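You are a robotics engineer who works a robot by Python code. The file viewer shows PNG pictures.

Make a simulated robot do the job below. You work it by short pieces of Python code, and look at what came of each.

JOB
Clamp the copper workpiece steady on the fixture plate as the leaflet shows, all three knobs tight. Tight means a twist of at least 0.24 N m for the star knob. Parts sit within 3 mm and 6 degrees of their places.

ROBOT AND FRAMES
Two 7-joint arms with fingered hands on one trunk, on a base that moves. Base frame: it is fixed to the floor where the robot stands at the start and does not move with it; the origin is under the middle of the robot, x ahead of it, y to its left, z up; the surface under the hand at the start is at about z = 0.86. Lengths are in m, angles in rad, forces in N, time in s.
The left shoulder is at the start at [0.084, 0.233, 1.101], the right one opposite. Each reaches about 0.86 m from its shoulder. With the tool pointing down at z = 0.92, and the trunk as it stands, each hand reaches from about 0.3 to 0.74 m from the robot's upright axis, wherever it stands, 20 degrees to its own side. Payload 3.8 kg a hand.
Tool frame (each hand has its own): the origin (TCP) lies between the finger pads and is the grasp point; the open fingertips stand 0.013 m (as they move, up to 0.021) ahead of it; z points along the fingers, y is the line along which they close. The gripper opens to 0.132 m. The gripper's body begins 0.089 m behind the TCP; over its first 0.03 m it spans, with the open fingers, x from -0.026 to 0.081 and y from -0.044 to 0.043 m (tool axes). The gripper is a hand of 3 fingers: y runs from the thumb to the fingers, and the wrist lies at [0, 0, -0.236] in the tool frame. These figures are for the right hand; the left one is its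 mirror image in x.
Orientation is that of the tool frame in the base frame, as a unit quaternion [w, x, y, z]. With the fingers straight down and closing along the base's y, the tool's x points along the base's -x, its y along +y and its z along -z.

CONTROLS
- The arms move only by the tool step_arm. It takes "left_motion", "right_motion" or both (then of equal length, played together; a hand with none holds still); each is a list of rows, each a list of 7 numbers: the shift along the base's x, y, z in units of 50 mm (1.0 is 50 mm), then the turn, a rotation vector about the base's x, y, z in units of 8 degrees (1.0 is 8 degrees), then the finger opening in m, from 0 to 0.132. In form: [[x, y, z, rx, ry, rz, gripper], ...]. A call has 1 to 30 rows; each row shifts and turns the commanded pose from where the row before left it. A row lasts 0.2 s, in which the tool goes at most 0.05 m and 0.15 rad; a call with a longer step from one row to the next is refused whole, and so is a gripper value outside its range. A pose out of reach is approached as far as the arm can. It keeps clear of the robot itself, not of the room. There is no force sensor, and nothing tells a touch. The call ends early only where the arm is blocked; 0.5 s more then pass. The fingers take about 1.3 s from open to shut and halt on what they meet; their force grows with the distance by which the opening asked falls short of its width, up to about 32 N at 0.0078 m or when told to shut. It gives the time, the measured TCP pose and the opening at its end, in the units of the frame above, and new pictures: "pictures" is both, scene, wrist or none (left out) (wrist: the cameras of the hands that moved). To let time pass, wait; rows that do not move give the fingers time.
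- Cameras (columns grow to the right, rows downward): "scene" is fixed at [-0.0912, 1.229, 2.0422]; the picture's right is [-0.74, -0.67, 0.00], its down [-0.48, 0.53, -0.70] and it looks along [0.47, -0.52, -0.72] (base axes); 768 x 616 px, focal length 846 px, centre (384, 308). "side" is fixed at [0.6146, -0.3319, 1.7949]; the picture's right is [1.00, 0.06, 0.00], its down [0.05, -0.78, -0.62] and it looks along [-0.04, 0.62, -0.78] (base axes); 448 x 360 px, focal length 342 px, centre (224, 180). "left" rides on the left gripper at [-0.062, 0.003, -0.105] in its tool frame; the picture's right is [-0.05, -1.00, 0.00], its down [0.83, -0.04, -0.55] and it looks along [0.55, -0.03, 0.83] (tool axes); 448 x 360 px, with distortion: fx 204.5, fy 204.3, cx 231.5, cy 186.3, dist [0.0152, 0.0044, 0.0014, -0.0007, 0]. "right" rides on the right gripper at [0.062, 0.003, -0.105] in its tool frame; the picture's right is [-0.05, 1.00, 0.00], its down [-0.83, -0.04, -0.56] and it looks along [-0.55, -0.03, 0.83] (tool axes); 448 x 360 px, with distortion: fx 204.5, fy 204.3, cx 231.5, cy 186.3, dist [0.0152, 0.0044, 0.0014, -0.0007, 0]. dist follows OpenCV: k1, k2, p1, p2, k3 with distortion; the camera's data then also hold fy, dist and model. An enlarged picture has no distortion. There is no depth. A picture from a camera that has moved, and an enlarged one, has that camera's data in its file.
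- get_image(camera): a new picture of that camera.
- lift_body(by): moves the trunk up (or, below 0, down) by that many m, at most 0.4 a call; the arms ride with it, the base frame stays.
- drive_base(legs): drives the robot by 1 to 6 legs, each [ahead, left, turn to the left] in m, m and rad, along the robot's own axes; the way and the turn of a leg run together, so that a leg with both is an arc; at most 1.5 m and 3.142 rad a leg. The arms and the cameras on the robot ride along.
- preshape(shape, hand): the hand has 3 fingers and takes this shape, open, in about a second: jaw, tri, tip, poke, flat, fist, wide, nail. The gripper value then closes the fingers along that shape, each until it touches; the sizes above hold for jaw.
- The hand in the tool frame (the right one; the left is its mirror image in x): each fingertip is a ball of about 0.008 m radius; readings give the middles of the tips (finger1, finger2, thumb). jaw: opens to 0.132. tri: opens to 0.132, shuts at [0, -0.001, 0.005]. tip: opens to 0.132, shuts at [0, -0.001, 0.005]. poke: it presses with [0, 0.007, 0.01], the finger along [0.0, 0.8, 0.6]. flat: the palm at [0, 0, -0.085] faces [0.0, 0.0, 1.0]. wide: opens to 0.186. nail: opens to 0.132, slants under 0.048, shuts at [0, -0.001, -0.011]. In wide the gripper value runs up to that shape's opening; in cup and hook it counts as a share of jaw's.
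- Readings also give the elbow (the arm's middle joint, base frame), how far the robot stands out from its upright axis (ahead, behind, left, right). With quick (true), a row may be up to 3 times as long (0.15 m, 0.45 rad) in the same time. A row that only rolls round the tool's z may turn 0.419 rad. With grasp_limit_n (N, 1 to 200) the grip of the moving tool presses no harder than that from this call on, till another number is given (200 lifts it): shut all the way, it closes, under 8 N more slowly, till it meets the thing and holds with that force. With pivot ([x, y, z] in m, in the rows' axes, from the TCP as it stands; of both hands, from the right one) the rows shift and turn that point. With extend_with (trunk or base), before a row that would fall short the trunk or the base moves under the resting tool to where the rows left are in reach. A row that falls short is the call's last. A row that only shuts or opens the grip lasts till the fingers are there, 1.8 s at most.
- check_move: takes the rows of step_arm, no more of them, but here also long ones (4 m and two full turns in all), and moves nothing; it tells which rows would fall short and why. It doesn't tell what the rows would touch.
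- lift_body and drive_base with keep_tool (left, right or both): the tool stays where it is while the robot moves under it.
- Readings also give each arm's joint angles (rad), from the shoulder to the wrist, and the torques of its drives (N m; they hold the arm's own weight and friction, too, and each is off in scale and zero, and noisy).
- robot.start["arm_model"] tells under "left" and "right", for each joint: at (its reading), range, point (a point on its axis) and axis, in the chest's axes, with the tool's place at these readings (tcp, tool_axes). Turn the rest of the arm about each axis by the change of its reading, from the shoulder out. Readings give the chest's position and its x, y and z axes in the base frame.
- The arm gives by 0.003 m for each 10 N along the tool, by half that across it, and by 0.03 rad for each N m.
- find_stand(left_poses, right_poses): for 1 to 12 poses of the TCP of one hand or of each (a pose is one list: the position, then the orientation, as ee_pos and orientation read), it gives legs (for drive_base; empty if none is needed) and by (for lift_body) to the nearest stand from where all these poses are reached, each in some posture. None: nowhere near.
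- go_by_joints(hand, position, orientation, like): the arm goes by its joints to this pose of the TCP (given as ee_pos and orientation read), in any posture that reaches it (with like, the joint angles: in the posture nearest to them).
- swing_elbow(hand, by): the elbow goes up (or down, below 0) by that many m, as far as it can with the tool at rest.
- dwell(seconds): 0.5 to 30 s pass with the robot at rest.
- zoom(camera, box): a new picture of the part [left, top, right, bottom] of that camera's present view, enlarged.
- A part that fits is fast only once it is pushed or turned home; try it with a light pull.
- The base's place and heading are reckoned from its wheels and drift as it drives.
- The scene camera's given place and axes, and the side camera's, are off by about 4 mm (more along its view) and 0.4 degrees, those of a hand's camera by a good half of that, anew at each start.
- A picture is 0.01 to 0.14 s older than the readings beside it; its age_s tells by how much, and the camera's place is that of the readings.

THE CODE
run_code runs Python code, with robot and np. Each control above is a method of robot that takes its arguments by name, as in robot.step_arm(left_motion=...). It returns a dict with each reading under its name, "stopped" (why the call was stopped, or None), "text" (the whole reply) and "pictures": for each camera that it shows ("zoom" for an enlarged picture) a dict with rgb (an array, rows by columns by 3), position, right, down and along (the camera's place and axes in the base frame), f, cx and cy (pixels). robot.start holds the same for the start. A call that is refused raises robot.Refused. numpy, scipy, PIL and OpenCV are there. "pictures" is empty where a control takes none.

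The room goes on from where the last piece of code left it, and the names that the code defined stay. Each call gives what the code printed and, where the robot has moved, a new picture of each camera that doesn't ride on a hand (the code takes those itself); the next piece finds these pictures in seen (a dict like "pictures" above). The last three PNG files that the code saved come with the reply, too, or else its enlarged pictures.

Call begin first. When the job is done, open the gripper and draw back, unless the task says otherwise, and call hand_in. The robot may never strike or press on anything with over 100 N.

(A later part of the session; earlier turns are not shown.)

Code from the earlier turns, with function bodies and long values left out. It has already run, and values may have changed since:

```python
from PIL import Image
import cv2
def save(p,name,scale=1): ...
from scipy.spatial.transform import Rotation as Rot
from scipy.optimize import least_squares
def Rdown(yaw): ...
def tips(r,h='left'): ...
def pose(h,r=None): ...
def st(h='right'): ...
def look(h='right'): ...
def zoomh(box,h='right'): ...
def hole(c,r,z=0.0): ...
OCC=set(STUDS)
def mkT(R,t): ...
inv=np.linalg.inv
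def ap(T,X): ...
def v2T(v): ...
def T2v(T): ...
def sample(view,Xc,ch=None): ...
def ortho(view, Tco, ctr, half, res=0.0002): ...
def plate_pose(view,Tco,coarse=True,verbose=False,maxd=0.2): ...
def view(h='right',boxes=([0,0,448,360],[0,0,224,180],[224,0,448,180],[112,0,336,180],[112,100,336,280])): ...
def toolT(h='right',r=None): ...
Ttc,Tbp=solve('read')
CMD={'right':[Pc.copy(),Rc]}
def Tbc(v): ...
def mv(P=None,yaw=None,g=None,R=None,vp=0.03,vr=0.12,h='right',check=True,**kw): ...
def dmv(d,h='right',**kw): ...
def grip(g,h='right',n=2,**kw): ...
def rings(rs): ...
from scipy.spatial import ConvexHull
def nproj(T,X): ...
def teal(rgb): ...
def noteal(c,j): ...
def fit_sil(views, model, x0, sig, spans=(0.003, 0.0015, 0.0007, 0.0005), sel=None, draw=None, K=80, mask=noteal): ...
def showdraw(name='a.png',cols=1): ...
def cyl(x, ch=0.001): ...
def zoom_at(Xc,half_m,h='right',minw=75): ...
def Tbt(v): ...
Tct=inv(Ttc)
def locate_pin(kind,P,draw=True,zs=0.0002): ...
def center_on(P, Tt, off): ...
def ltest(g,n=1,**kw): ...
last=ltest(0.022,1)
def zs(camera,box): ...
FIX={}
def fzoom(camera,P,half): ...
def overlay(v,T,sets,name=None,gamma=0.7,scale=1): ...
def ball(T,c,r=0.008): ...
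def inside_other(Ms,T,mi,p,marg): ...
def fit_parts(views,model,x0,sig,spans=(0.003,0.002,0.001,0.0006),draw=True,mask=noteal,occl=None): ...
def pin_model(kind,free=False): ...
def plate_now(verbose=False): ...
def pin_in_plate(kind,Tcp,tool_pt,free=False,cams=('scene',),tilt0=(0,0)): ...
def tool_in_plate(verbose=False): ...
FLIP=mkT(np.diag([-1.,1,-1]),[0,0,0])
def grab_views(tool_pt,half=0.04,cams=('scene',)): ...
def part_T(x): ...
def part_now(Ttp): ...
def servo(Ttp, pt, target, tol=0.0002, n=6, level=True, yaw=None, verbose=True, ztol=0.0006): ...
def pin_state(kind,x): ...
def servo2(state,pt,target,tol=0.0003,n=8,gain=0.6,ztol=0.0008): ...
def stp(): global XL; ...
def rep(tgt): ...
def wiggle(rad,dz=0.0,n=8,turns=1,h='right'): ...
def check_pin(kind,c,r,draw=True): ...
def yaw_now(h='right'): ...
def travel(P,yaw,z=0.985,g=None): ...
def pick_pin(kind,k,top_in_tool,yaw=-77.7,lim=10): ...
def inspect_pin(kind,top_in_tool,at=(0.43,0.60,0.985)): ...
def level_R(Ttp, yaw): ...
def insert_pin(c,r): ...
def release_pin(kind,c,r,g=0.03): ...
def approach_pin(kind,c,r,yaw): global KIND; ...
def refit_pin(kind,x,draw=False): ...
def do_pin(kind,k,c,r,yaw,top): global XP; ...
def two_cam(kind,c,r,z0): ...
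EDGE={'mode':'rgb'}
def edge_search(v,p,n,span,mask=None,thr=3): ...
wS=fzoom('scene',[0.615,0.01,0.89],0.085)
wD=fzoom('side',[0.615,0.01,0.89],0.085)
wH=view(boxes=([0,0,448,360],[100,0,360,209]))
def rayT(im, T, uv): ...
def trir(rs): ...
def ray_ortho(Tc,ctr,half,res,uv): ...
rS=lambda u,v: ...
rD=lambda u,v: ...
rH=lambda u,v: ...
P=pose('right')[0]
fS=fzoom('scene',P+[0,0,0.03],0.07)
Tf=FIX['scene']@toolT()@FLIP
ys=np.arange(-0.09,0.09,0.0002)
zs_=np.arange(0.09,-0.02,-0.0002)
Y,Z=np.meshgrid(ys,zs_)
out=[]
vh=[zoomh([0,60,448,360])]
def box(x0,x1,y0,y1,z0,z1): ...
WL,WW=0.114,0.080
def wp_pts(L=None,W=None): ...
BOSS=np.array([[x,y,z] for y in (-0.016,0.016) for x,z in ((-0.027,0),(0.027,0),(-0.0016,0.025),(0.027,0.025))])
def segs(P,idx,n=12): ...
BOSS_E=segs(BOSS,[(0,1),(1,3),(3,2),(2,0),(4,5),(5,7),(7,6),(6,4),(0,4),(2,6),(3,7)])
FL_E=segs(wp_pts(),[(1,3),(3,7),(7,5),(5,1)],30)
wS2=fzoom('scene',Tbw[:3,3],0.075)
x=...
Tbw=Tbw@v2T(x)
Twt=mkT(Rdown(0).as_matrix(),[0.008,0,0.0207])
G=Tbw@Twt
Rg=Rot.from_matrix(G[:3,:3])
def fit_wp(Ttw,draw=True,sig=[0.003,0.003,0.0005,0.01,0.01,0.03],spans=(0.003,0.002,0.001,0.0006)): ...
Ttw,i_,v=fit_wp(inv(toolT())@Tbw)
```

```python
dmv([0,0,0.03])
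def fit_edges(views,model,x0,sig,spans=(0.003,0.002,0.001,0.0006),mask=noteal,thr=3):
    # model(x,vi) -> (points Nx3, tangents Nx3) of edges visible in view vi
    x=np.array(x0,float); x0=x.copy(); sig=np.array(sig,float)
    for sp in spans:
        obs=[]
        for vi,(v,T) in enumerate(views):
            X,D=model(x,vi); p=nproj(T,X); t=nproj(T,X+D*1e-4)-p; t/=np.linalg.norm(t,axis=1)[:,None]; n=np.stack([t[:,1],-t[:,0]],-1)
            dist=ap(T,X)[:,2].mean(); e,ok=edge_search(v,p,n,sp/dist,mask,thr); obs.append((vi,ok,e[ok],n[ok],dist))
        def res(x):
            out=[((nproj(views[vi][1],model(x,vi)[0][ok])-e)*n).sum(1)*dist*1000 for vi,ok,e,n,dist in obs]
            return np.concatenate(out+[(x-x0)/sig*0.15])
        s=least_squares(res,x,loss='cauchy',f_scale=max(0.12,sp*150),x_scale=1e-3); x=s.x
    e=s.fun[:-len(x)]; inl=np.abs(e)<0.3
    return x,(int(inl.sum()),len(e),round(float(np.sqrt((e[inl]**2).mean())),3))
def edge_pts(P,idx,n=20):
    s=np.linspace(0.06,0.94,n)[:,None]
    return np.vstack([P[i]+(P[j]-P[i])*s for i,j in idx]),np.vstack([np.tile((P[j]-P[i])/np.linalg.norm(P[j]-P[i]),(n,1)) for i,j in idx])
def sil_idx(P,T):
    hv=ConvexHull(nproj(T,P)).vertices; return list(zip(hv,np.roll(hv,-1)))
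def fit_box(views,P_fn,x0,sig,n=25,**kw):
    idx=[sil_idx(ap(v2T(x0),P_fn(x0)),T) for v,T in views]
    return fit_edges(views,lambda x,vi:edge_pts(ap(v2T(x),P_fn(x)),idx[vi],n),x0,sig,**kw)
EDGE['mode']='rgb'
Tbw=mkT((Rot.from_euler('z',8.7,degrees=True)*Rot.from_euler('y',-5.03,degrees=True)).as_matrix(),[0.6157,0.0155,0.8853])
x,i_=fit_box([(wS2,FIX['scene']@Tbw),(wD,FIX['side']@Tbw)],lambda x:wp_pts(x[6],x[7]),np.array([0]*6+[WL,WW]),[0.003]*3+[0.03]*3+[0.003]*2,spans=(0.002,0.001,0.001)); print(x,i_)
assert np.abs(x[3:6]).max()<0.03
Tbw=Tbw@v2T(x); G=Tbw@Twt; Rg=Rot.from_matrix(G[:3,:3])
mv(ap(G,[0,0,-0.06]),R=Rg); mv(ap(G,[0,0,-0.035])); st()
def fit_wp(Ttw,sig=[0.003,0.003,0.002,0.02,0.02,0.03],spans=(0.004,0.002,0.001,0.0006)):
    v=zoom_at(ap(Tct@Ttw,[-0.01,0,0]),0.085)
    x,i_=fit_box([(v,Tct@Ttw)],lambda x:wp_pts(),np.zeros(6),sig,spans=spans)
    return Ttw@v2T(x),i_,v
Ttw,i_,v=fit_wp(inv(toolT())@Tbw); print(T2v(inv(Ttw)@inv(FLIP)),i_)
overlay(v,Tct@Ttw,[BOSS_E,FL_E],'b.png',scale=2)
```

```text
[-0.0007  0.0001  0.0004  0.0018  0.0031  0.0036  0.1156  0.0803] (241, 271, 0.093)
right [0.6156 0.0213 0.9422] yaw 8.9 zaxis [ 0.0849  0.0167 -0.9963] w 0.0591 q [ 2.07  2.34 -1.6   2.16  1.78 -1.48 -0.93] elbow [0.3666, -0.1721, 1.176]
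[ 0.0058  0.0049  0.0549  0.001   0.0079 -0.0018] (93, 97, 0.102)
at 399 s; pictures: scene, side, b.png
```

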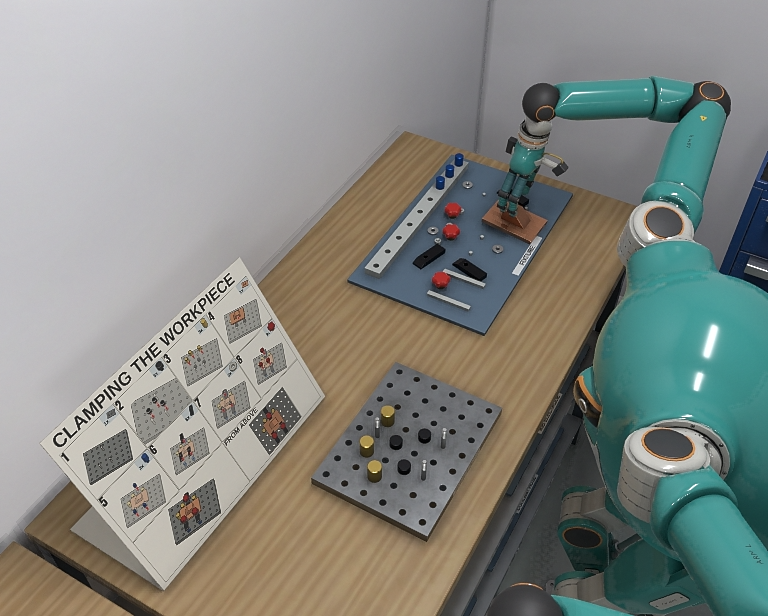

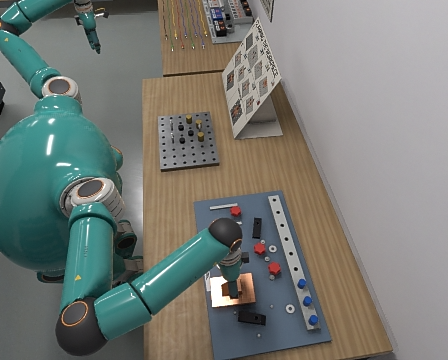

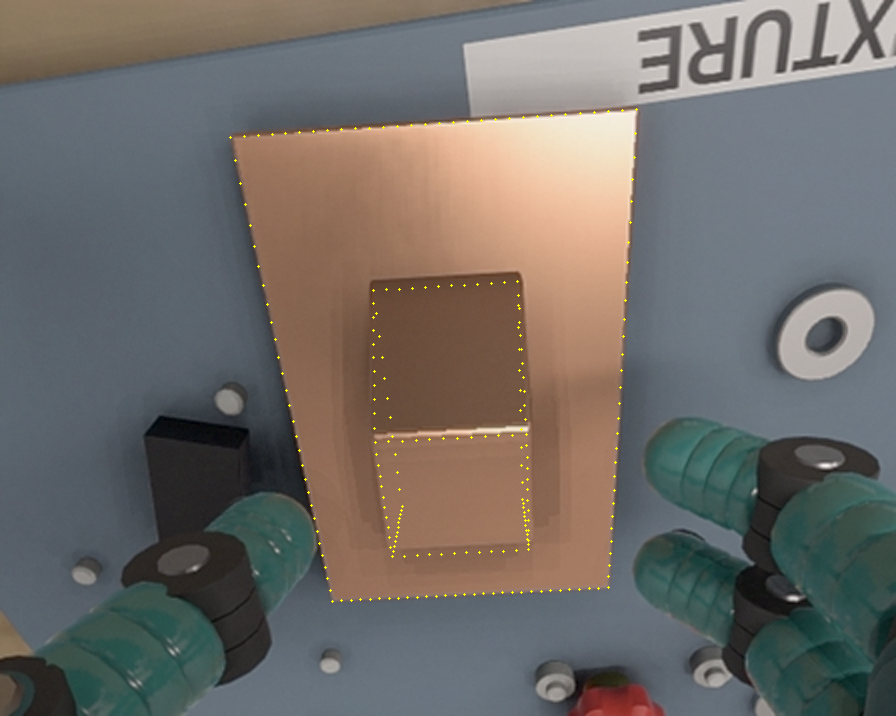

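```python
WL=0.1158; FL_E=segs(wp_pts(),[(1,3),(3,7),(7,5),(5,1)],30)
def tool_in(Ttw): return T2v(inv(Ttw)@inv(FLIP))
def wp_go(target,g=None):
    global Ttw
    Ttw,i_,v=fit_wp(Ttw,spans=(0.002,0.001,0.0006)); cur=tool_in(Ttw); print('at',cur,i_); assert i_[0]>50
    d=np.array(target)-cur[:3]; dmv(Tbw[:3,:3]@d,vp=0.01,g=g); Ttw=Ttw@mkT(np.eye(3),-d)
wp_go([0.008,0.0005,0.04],g=0.046); wp_go([0.008,0.0005,0.0207])
Ttw,i_,v=fit_wp(Ttw,spans=(0.002,0.001,0.0006)); print(tool_in(Ttw),i_)
if np.abs(tool_in(Ttw)[:3]-[0.008,0.0005,0.0207]).max()>0.0012: wp_go([0.008,0.0005,0.0207])
grip(0.0,grasp_limit_n=200,n=3); print(last['right_gripper_width'],tips(last,'right'))
Ttw,i_,v=fit_wp(Ttw,spans=(0.002,0.001,0.0006)); print(tool_in(Ttw),i_)
overlay(v,Tct@Ttw,[BOSS_E,FL_E],'b.png',scale=1.5); save(fzoom('scene',Tbw[:3,3]+[0,0,0.015],0.06)[0],'a.png')
```

```text
at [ 0.0035  0.0047  0.056   0.0068 -0.0181  0.0024] (78, 94, 0.121)
at [ 0.0085 -0.001   0.039   0.0051 -0.0195  0.    ] (73, 79, 0.107)
[ 0.009   0.0013  0.0219  0.0059 -0.0178  0.0016] (71, 78, 0.108)
at [ 0.009   0.0013  0.022   0.0054 -0.0155  0.0008] (70, 77, 0.087)
0.0281 [[ 0.0118  0.0222  0.0054]
 [-0.0117  0.0216  0.0052]
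 [ 0.0001 -0.0231  0.005 ]]
[ 0.0075  0.0001  0.0201  0.0069 -0.0165  0.0009] (72, 79, 0.093)
at 404 s; pictures: scene, side, b.png, a.png
```

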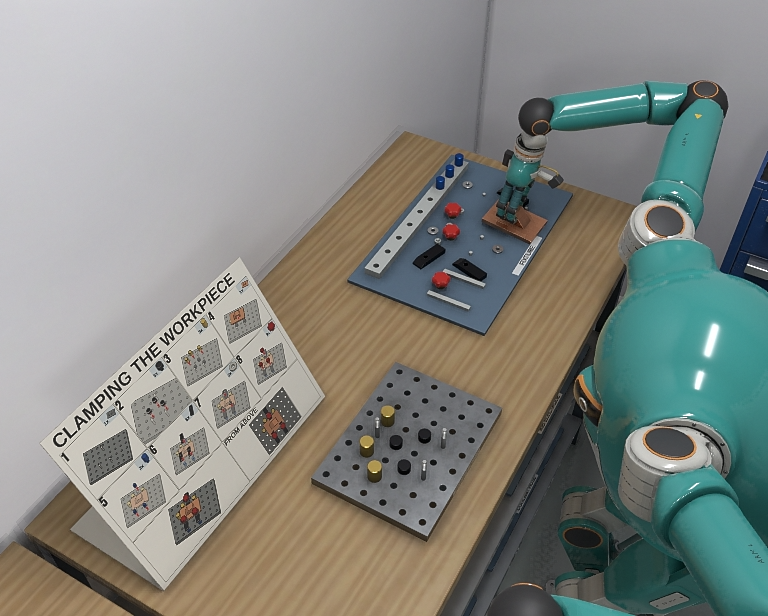

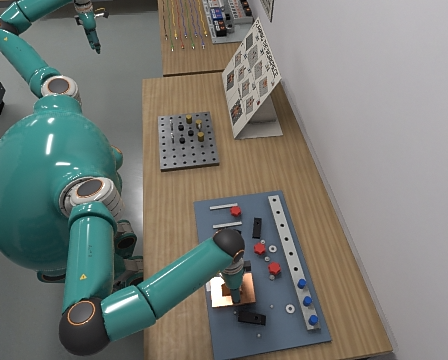

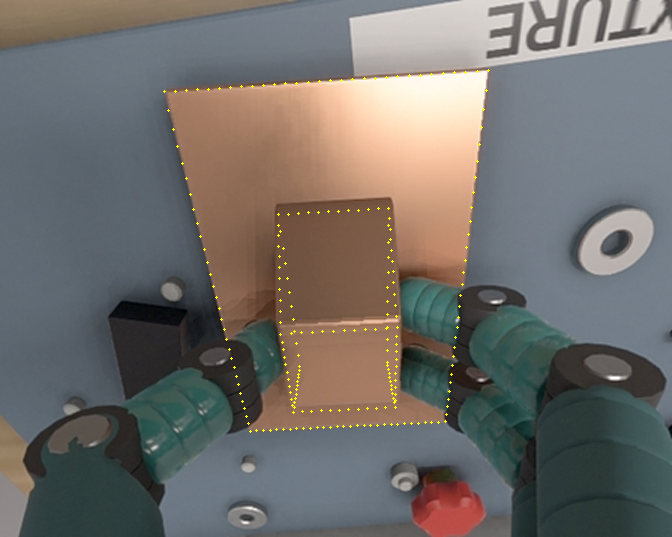

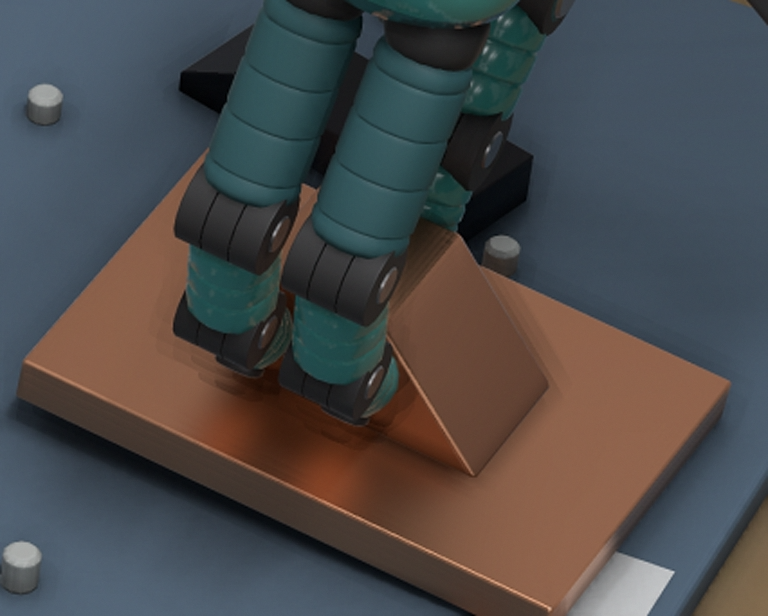

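```python
dmv([0,0,0.018],vp=0.003); 
Ttw,i_,v=fit_wp(Ttw); print(tool_in(Ttw),i_,last['right_gripper_width'],tips(last,'right').ravel()); st(); print(CMD['right'][0])
last=robot.dwell(seconds=4)
Ttw,i_,v=fit_wp(Ttw); print(tool_in(Ttw),i_,last['right_gripper_width'])
overlay(v,Tct@Ttw,[BOSS_E,FL_E],'b.png',scale=1.5); save(fzoom('scene',Tbw[:3,3]+[0,0,0.015],0.07)[0],'a.png')
```

```text
[0.0076 0.0001 0.0205 0.0184 0.0214 0.0011] (70, 76, 0.09) 0.0276 [ 0.0118  0.0222  0.0054 -0.0117  0.0216  0.0052  0.0001 -0.0231  0.005 ]
right [0.622  0.0159 0.9245] yaw 8.8 zaxis [ 0.0831  0.0144 -0.9964] w 0.0276 q [ 2.09  2.32 -1.68  2.14  1.74 -1.44 -0.94] elbow [0.3685, -0.1732, 1.1742]
[0.6246 0.0133 0.9247]
[0.0076 0.0001 0.0206 0.0183 0.0223 0.0008] (67, 75, 0.083) 0.0276
at 409 s; pictures: scene, side, b.png, a.png
```

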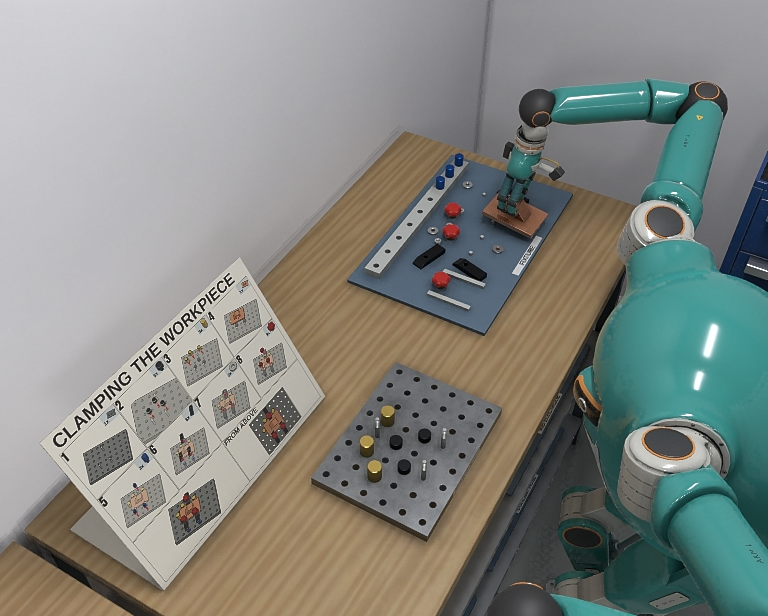

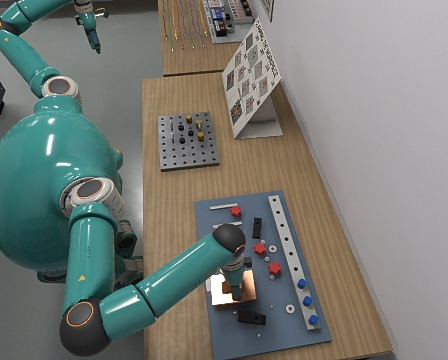

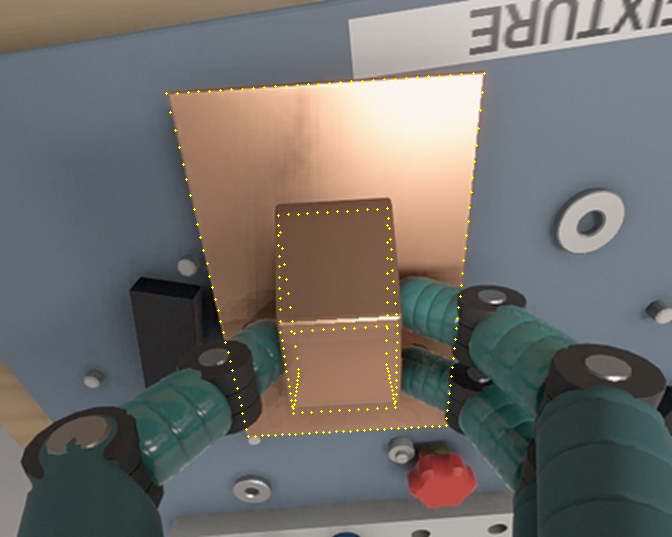

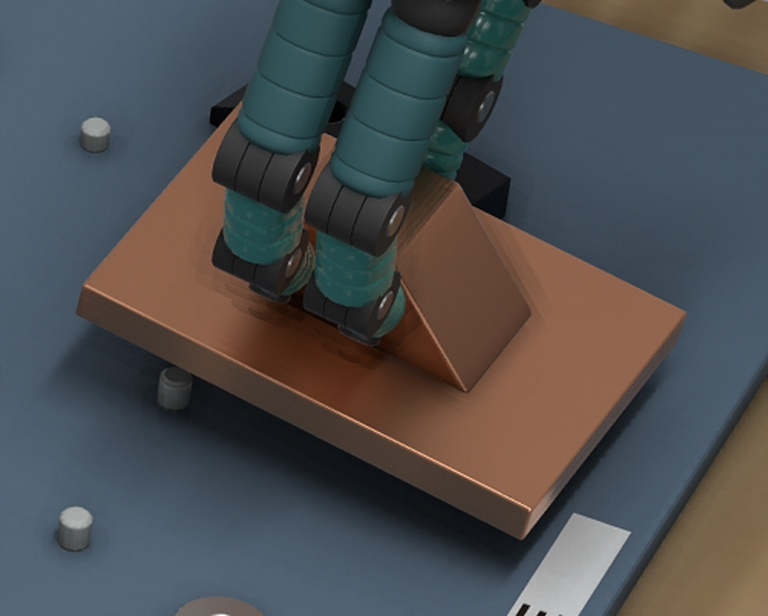

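```python
dmv([0,0,0.055],vp=0.008)
Ttw,i_,v=fit_wp(Ttw); print(tool_in(Ttw),i_)
mv([0.60,0.22,0.985],R=level_R(Ttw,-30),vp=0.015,vr=0.06)
Ttw,i_,v=fit_wp(Ttw); print(tool_in(Ttw),i_)
mv([0.52,0.42,0.985],R=level_R(Ttw,-77.8),vp=0.015,vr=0.06)
Tpw=mkT(Rot.from_euler('z',-90,degrees=True).as_matrix(),[-0.0545,-0.0025,0.024])
G=Tbp@Tpw@inv(Ttw); mv([G[0,3],G[1,3],0.985],R=Rot.from_matrix(G[:3,:3]),vp=0.015); st()
Ttw,i_,v=fit_wp(Ttw); print(tool_in(Ttw),i_)
Tcp,i_=plate_now(True); print(T2v(inv(Tpw)@inv(Tcp)@Tct@Ttw),T2v(inv(Tpw)@inv(Tbp)@toolT()@Ttw))
overlay(v,Tct@Ttw,[BOSS_E,FL_E],'b.png',scale=1.5); vv=fzoom('scene',ap(Tbp,[-0.05,0,0.05]),0.1); overlay(vv,FIX['scene']@Tbp@inv(Tcp)@Tct@Ttw,[FL_E],'a.png')
```

```text
[0.0076 0.0001 0.0205 0.0197 0.0225 0.0008] (68, 72, 0.093)
[ 0.0079 -0.0002  0.0211  0.0103  0.0554 -0.005 ] (72, 79, 0.102)
right [0.4108 0.6011 0.9858] yaw -78.0 zaxis [-0.0028  0.0537 -0.9986] w 0.0279 q [ 2.4   0.51 -1.47  1.51  1.97 -1.45  1.82] elbow [0.5141, 0.3072, 1.2298]
[ 0.0076  0.0003  0.0217  0.0049  0.0647 -0.0004] (65, 72, 0.104)
holes 15 rms mrad 0.177 r 0.00584
[-0.0032 -0.0032  0.0609  0.0042 -0.011  -0.0044] [-0.0026 -0.0011  0.0611  0.0035 -0.0116 -0.0021]
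at 423 s; pictures: scene, side, b.png, a.png
```

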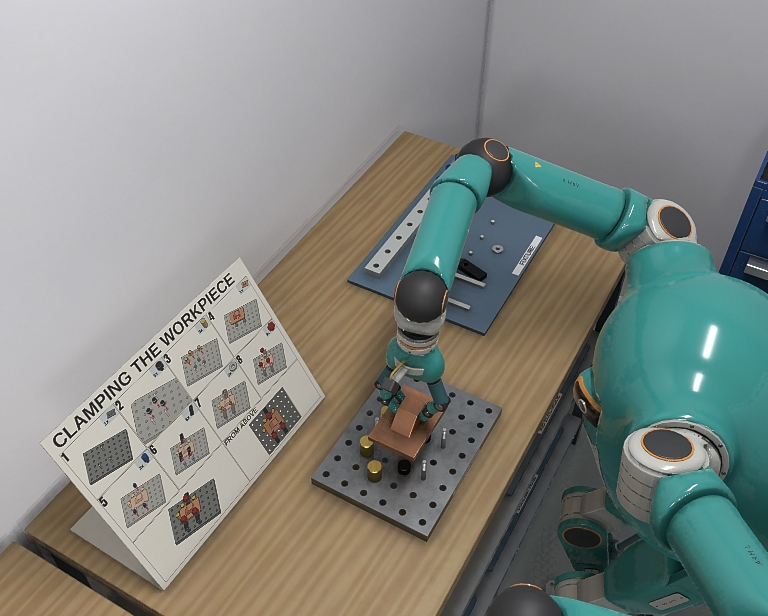

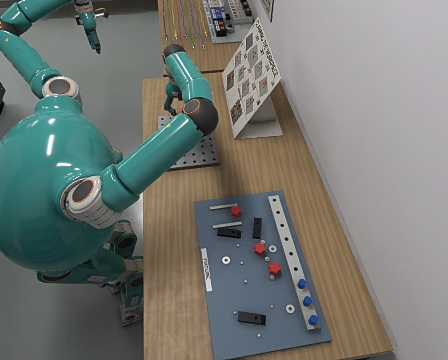

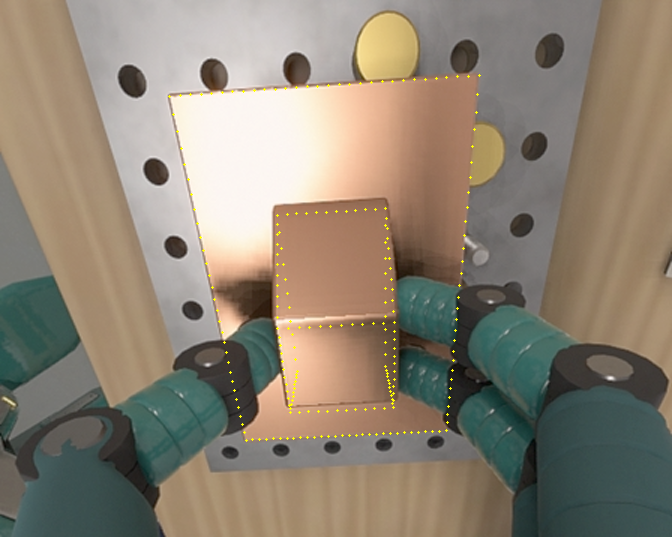

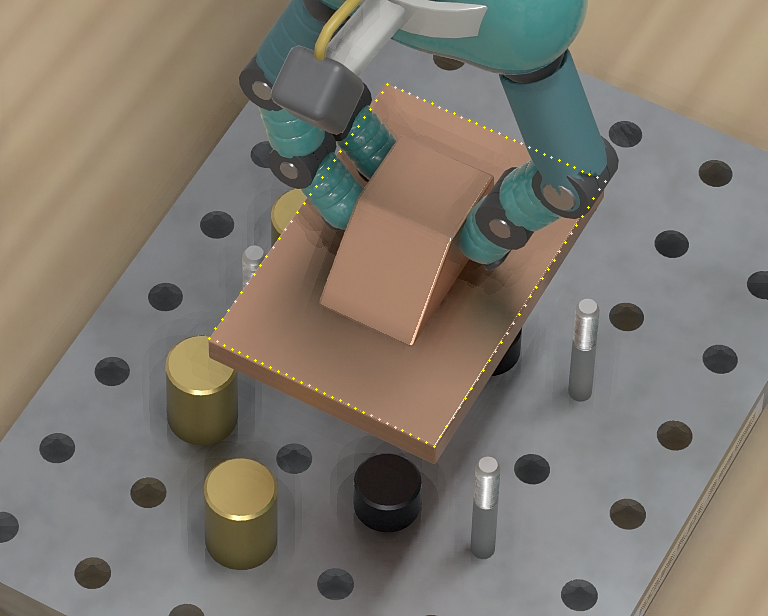

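```python
def wp_state(Tguess,save_=False):
    global Ttw
    Ttw,i_,v=fit_wp(Ttw,spans=(0.002,0.001,0.0006))
    vv=fzoom('scene',ap(Tbp,Tguess[:3,3]),0.075)
    Tcp,ii=plate_pose(view(boxes=([0,0,448,360],[0,0,224,180],[224,0,448,180],[112,0,336,180])),Tct@Ttw@inv(Tguess))
    T1=inv(Tcp)@Tct@Ttw
    x,i2=fit_box([(v,Tcp@T1),(vv,FIX['scene']@Tbp@T1)],lambda x:wp_pts(),np.zeros(6),[0.002]*3+[0.02]*3,spans=(0.001,0.0006))
    T2=T1@v2T(x); e=T2v(T2@mkT(Rot.from_euler('z',90,degrees=True).as_matrix(),[0,0,0]))
    print('wp in plate',(e[:3]*1000).round(1),e[3:].round(3),'holes',ii['n'],i_,i2,'tool in wp',tool_in(Ttw).round(4))
    if save_: overlay(vv,FIX['scene']@Tbp@T2,[FL_E],'a.png')
    return T2
def wp_move(Tnow,tgt,vp=0.006):
    Tg_=mkT(Rot.from_euler('z',-90,degrees=True).as_matrix(),tgt)
    D=Tbp@Tg_@inv(Tnow)@inv(Tbp); dR=Rot.from_matrix(D[:3,:3]); p=(Tbp@Tnow@inv(Ttw))[:3,3]
    mv(CMD['right'][0]+ap(D,p)-p,R=dR*CMD['right'][1],vp=vp,vr=0.03); return Tg_
Tn=inv(Tcp)@Tct@Ttw
Tn=wp_move(Tn,[-0.055,-0.003,0.066]); Tn=wp_state(Tn)
Tn=wp_move(Tn,[-0.055,-0.003,0.045]); Tn=wp_state(Tn,True)
```

```text
wp in plate [-55.4  -3.4  66.6] [-0.001 -0.003  0.003] holes 15 (61, 67, 0.117) (151, 168, 0.126) tool in wp [ 0.0076  0.0002  0.0215  0.0026  0.0605 -0.0018]
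wp in plate [-53.8  -2.8  44.6] [-0.005  0.005  0.001] holes 19 (54, 65, 0.111) (135, 166, 0.121) tool in wp [ 0.0076  0.0003  0.0217  0.0048  0.0656 -0.0012]
at 425 s; pictures: scene, side, a.png
```

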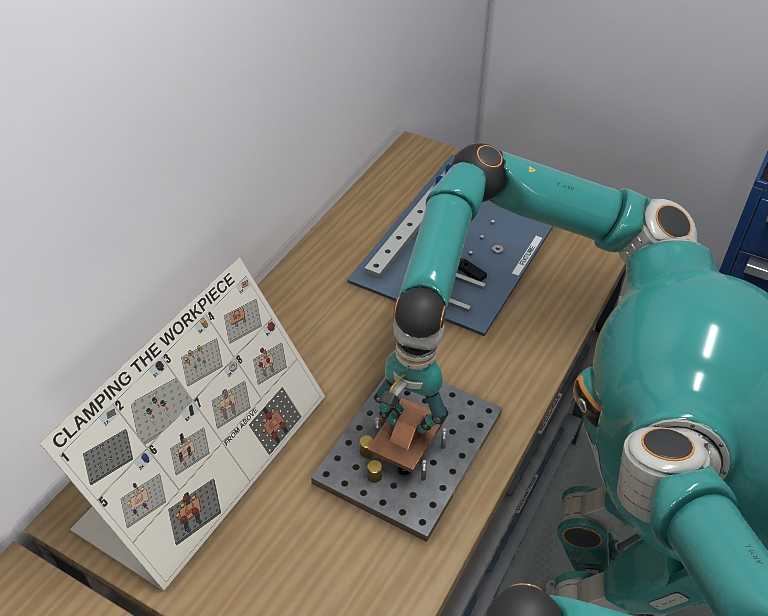

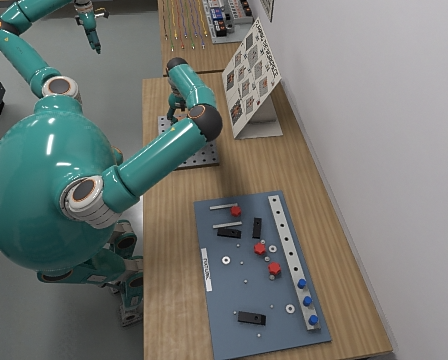

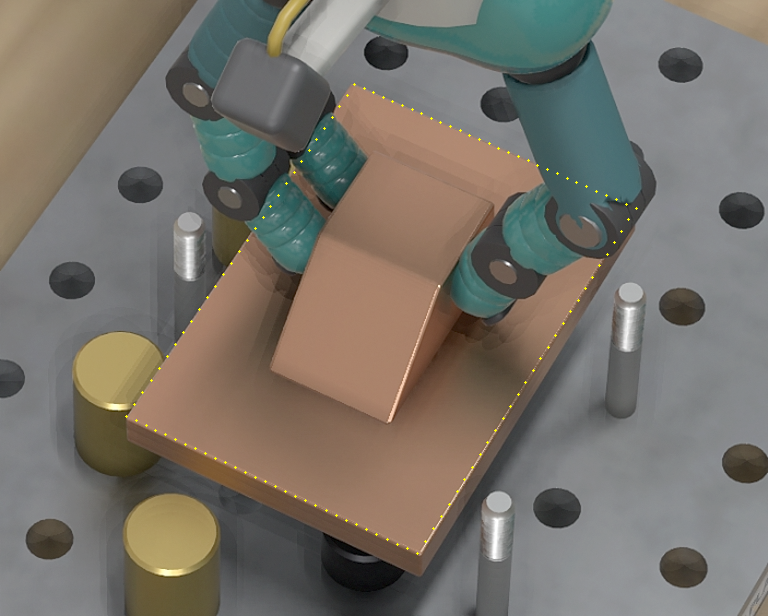

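```python
Tn=wp_move(Tn,[-0.0545,-0.0025,0.034],vp=0.004); Tn=wp_state(Tn)
Tn=wp_move(Tn,[-0.0535,-0.0015,0.0255],vp=0.004); Tn=wp_state(Tn)
Tn=wp_move(Tn,[-0.0512,0.001,0.0245],vp=0.002); Tn=wp_state(Tn,True)
```

```text
wp in plate [-54.8  -3.4  32.2] [-0.012  0.002  0.005] holes 17 (63, 72, 0.111) (129, 157, 0.093) tool in wp [ 0.0075  0.0002  0.0216  0.0053  0.069  -0.002 ]
wp in plate [-53.3  -1.8  26.3] [ 0.006 -0.01  -0.001] holes 19 (62, 71, 0.117) (138, 175, 0.117) tool in wp [ 0.0077  0.0003  0.0218  0.0022  0.0721 -0.0039]
wp in plate [-52.6   0.5  24.9] [-0.003 -0.006 -0.006] holes 20 (66, 73, 0.122) (130, 151, 0.118) tool in wp [ 0.0075  0.0003  0.0216  0.0014  0.0722 -0.0024]
at 428 s; pictures: scene, side, a.png
```

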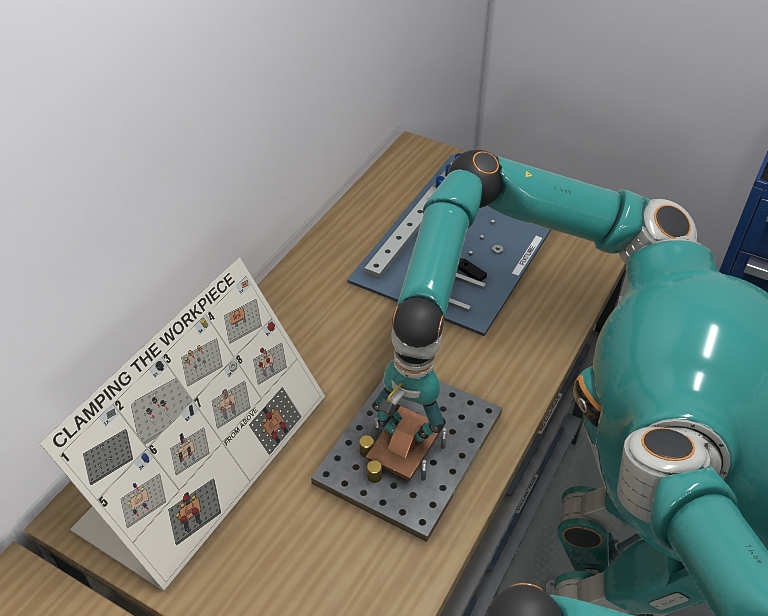

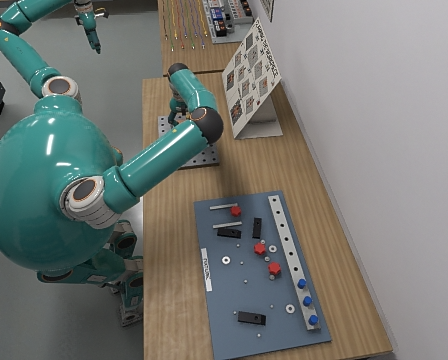

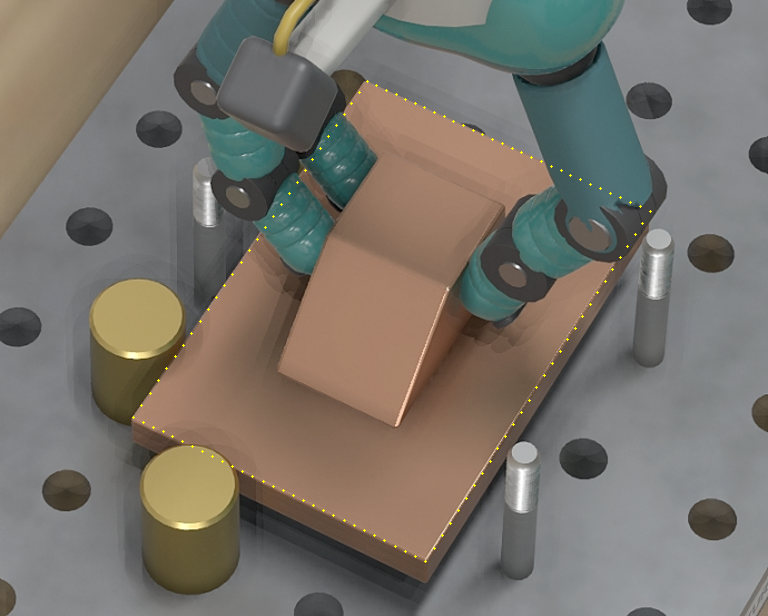

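```python
dmv(Tbp[:3,:3]@[0.001,0.0002,0],vp=0.002); dmv([0,0,-0.002],vp=0.001); Tn=wp_state(Tn)
for g in (0.024,0.028,0.032,0.038): grip(g,n=2); print(last['right_gripper_width'])
Tn=wp_state(Tn,True)
```

```text
wp in plate [-51.7   1.   23.9] [-0.006 -0.002 -0.003] holes 21 (70, 79, 0.105) (138, 162, 0.128) tool in wp [ 0.0076  0.0004  0.0218  0.004   0.0779 -0.0041]
0.0274
0.0304
0.0326
0.0383
wp in plate [-52.4   1.   23. ] [ 0.007 -0.01  -0.012] holes 22 (69, 78, 0.124) (127, 159, 0.107) tool in wp [ 0.006   0.0021  0.0216 -0.0038  0.0649  0.0059]
at 434 s; pictures: scene, side, a.png
```

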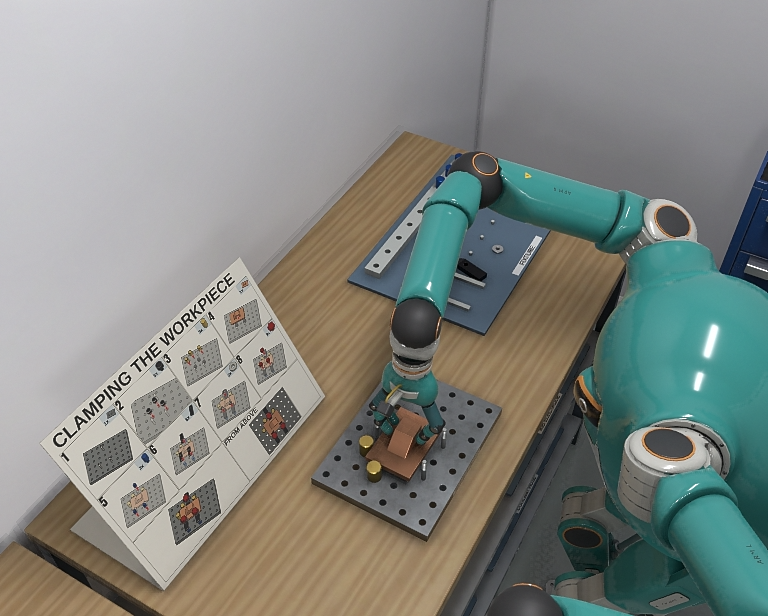

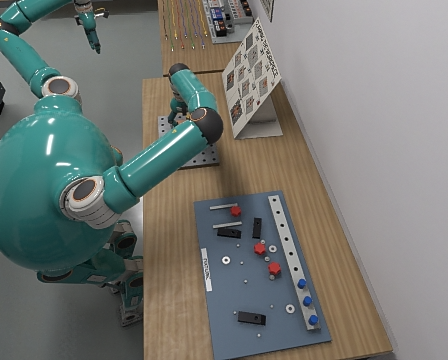

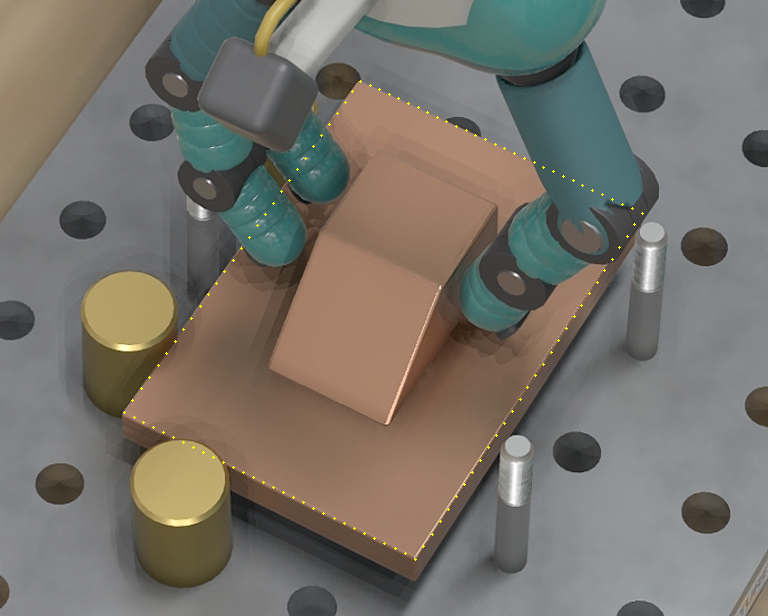

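```python
dmv(Tbp[:3,:3]@[-0.001,0,0.012],vp=0.004); dmv([0,0,0.05],vp=0.015)
mv([0.46,0.59,1.01],12.3,g=0.13)
def top_view(z=0.024,name='a.png',half=(0.11,0.11),ctr=(-0.052,0),res=0.00025):
    v=view(); Tcp,ii=plate_pose(v,inv(Tbc(v))@Tbp,verbose=True)
    if name: Image.fromarray(ortho(v,Tcp,[ctr[0],ctr[1],z],half,res)).save(name)
    return v,Tcp
v,Tcp=top_view()
Tpw=mkT(Rot.from_euler('z',-90,degrees=True).as_matrix(),[-0.052,0.0005,0.024])
vv=fzoom('scene',ap(Tbp,Tpw[:3,3]),0.075); vh=zoom_at(ap(Tcp,Tpw[:3,3]),0.07)
x,i2=fit_box([(vh,Tcp@Tpw),(vv,FIX['scene']@Tbp@Tpw)],lambda x:wp_pts(x[6],x[7]),np.array([0]*6+[WL,WW]),[0.002]*3+[0.02]*3+[0.001]*2,spans=(0.0015,0.001,0.0006)); print(x,i2)
overlay(vv,FIX['scene']@Tbp@Tpw@v2T(x),[FL_E],'b.png')
```

```text
holes 23 rms mrad 0.138 r 0.00584
[-0.0006 -0.0003 -0.0008  0.0047  0.006  -0.0126  0.1158  0.0802] (187, 200, 0.132)
at 439 s; pictures: scene, side, a.png, b.png
```

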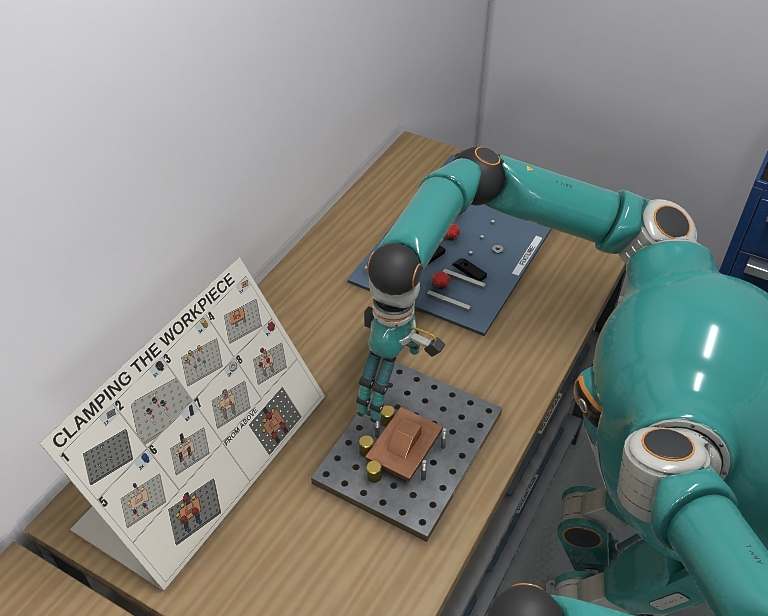

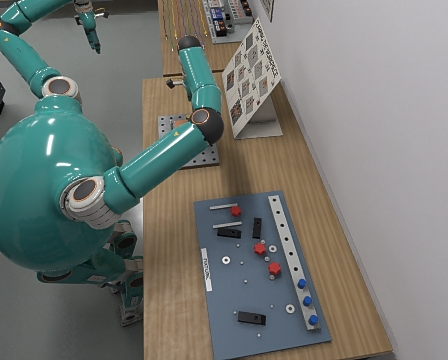

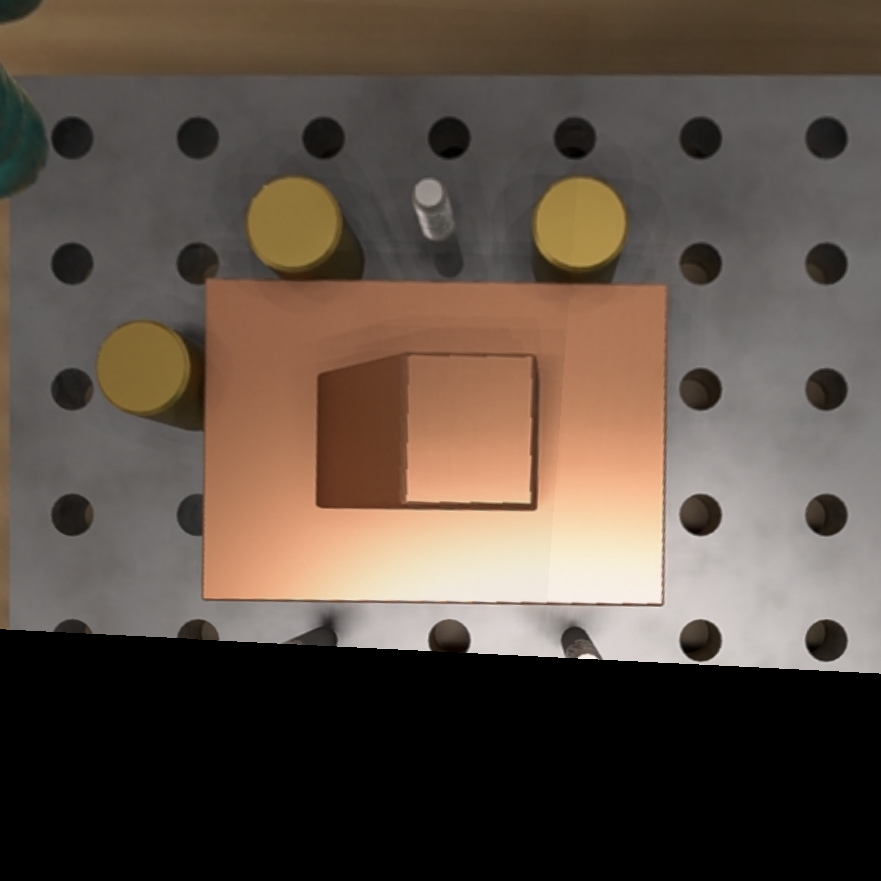

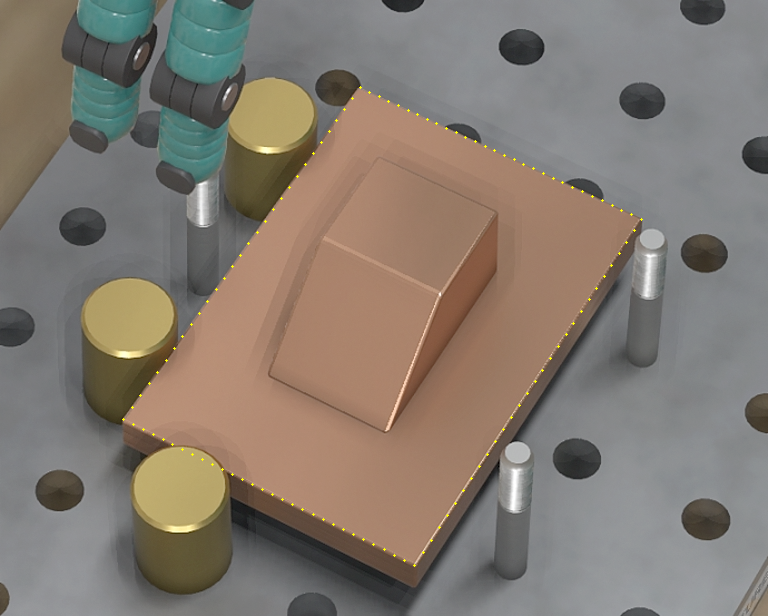

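```python
OCC|={(3,3),(5,3),(4,4)}
EDGE['mode']='rgb'
def noteal(c,j):
    i=np.arange(len(c)); t=lambda r:(r[...,1]>r[...,0]*1.18)&(r[...,1]>r[...,2]*0.95)
    return ~t(c[i,np.maximum(j-6,0)])&~t(c[i,np.minimum(j+6,c.shape[1]-1)])
pick_pin('blue',6,-0.001); XP=inspect_pin('blue',-0.001,at=(0.45,0.55,1.0)); showdraw()
```

```text
[0.8027 0.0379 0.9105 0.01   0.0239] (77, 78, 0.03) [ 0.0012 -0.0033 -0.0264]
[0.8022 0.0393 0.9104 0.0099 0.0236] (77, 78, 0.035) in tool [ 0.0026  0.0022 -0.001 ]
[0.8014 0.038  0.9104 0.01   0.024 ] (76, 77, 0.038) in tool [-0.      0.001   0.0003]
0.0123 [ 0.0122  0.0154  0.0053 -0.012   0.0149  0.0049  0.0006 -0.0118  0.0037]
0.0126
in hand [-0.0005  0.0029 -0.0234 -0.0498  0.0093] (132, 151, 0.112)
at 465 s; pictures: scene, side, a.png
```

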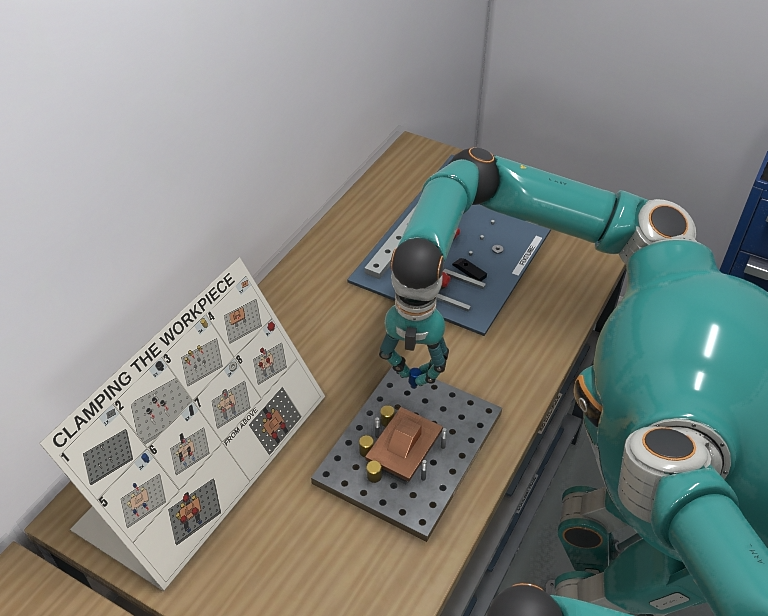

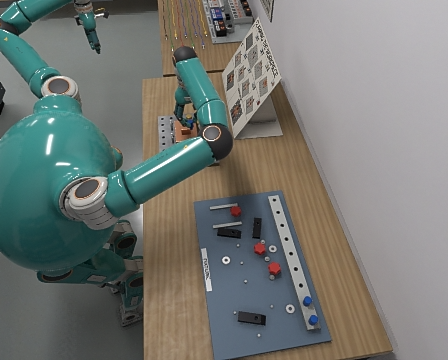

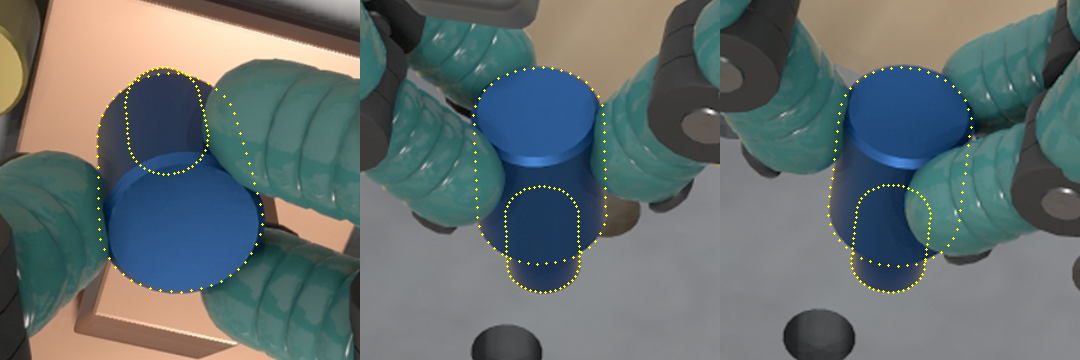

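```python
ok=approach_pin('blue',4,1,0.0); print(ok); Tcp,i_=plate_now(True); print(i_['used'])
save(look(),'a.png',2); save(fzoom('scene',ap(Tbp,hole(4,1,0.03)),0.06)[0],'b.png')
```

```text
err mm [  2.17  -3.3  -20.78] tilt [-0.01   0.018]
  err mm [0.68 0.4  0.49] tilt [-0.003  0.017]
  err mm [ 0.69  0.4  -9.7 ] tilt [-0.002  0.018]
  err mm [-0.77 -0.43  0.38] tilt [0.002 0.018]
  err mm [-1.2   0.3   0.11] tilt [-0.002  0.015]
  err mm [-1.09  0.33  0.16] tilt [-0.002  0.016]
  err mm [-0.12  0.83  0.23] tilt [0.001 0.015]
  err mm [ 0.47 -0.13  0.5 ] tilt [0.003 0.007]
True
holes 13 rms mrad 0.166 r 0.00588
[(1, 1), (1, 2), (2, 1), (2, 2), (3, 1), (5, 1), (6, 1), (6, 2), (7, 1), (7, 2), (7, 3), (8, 1), (8, 2)]
at 473 s; pictures: scene, side, a.png, b.png
```

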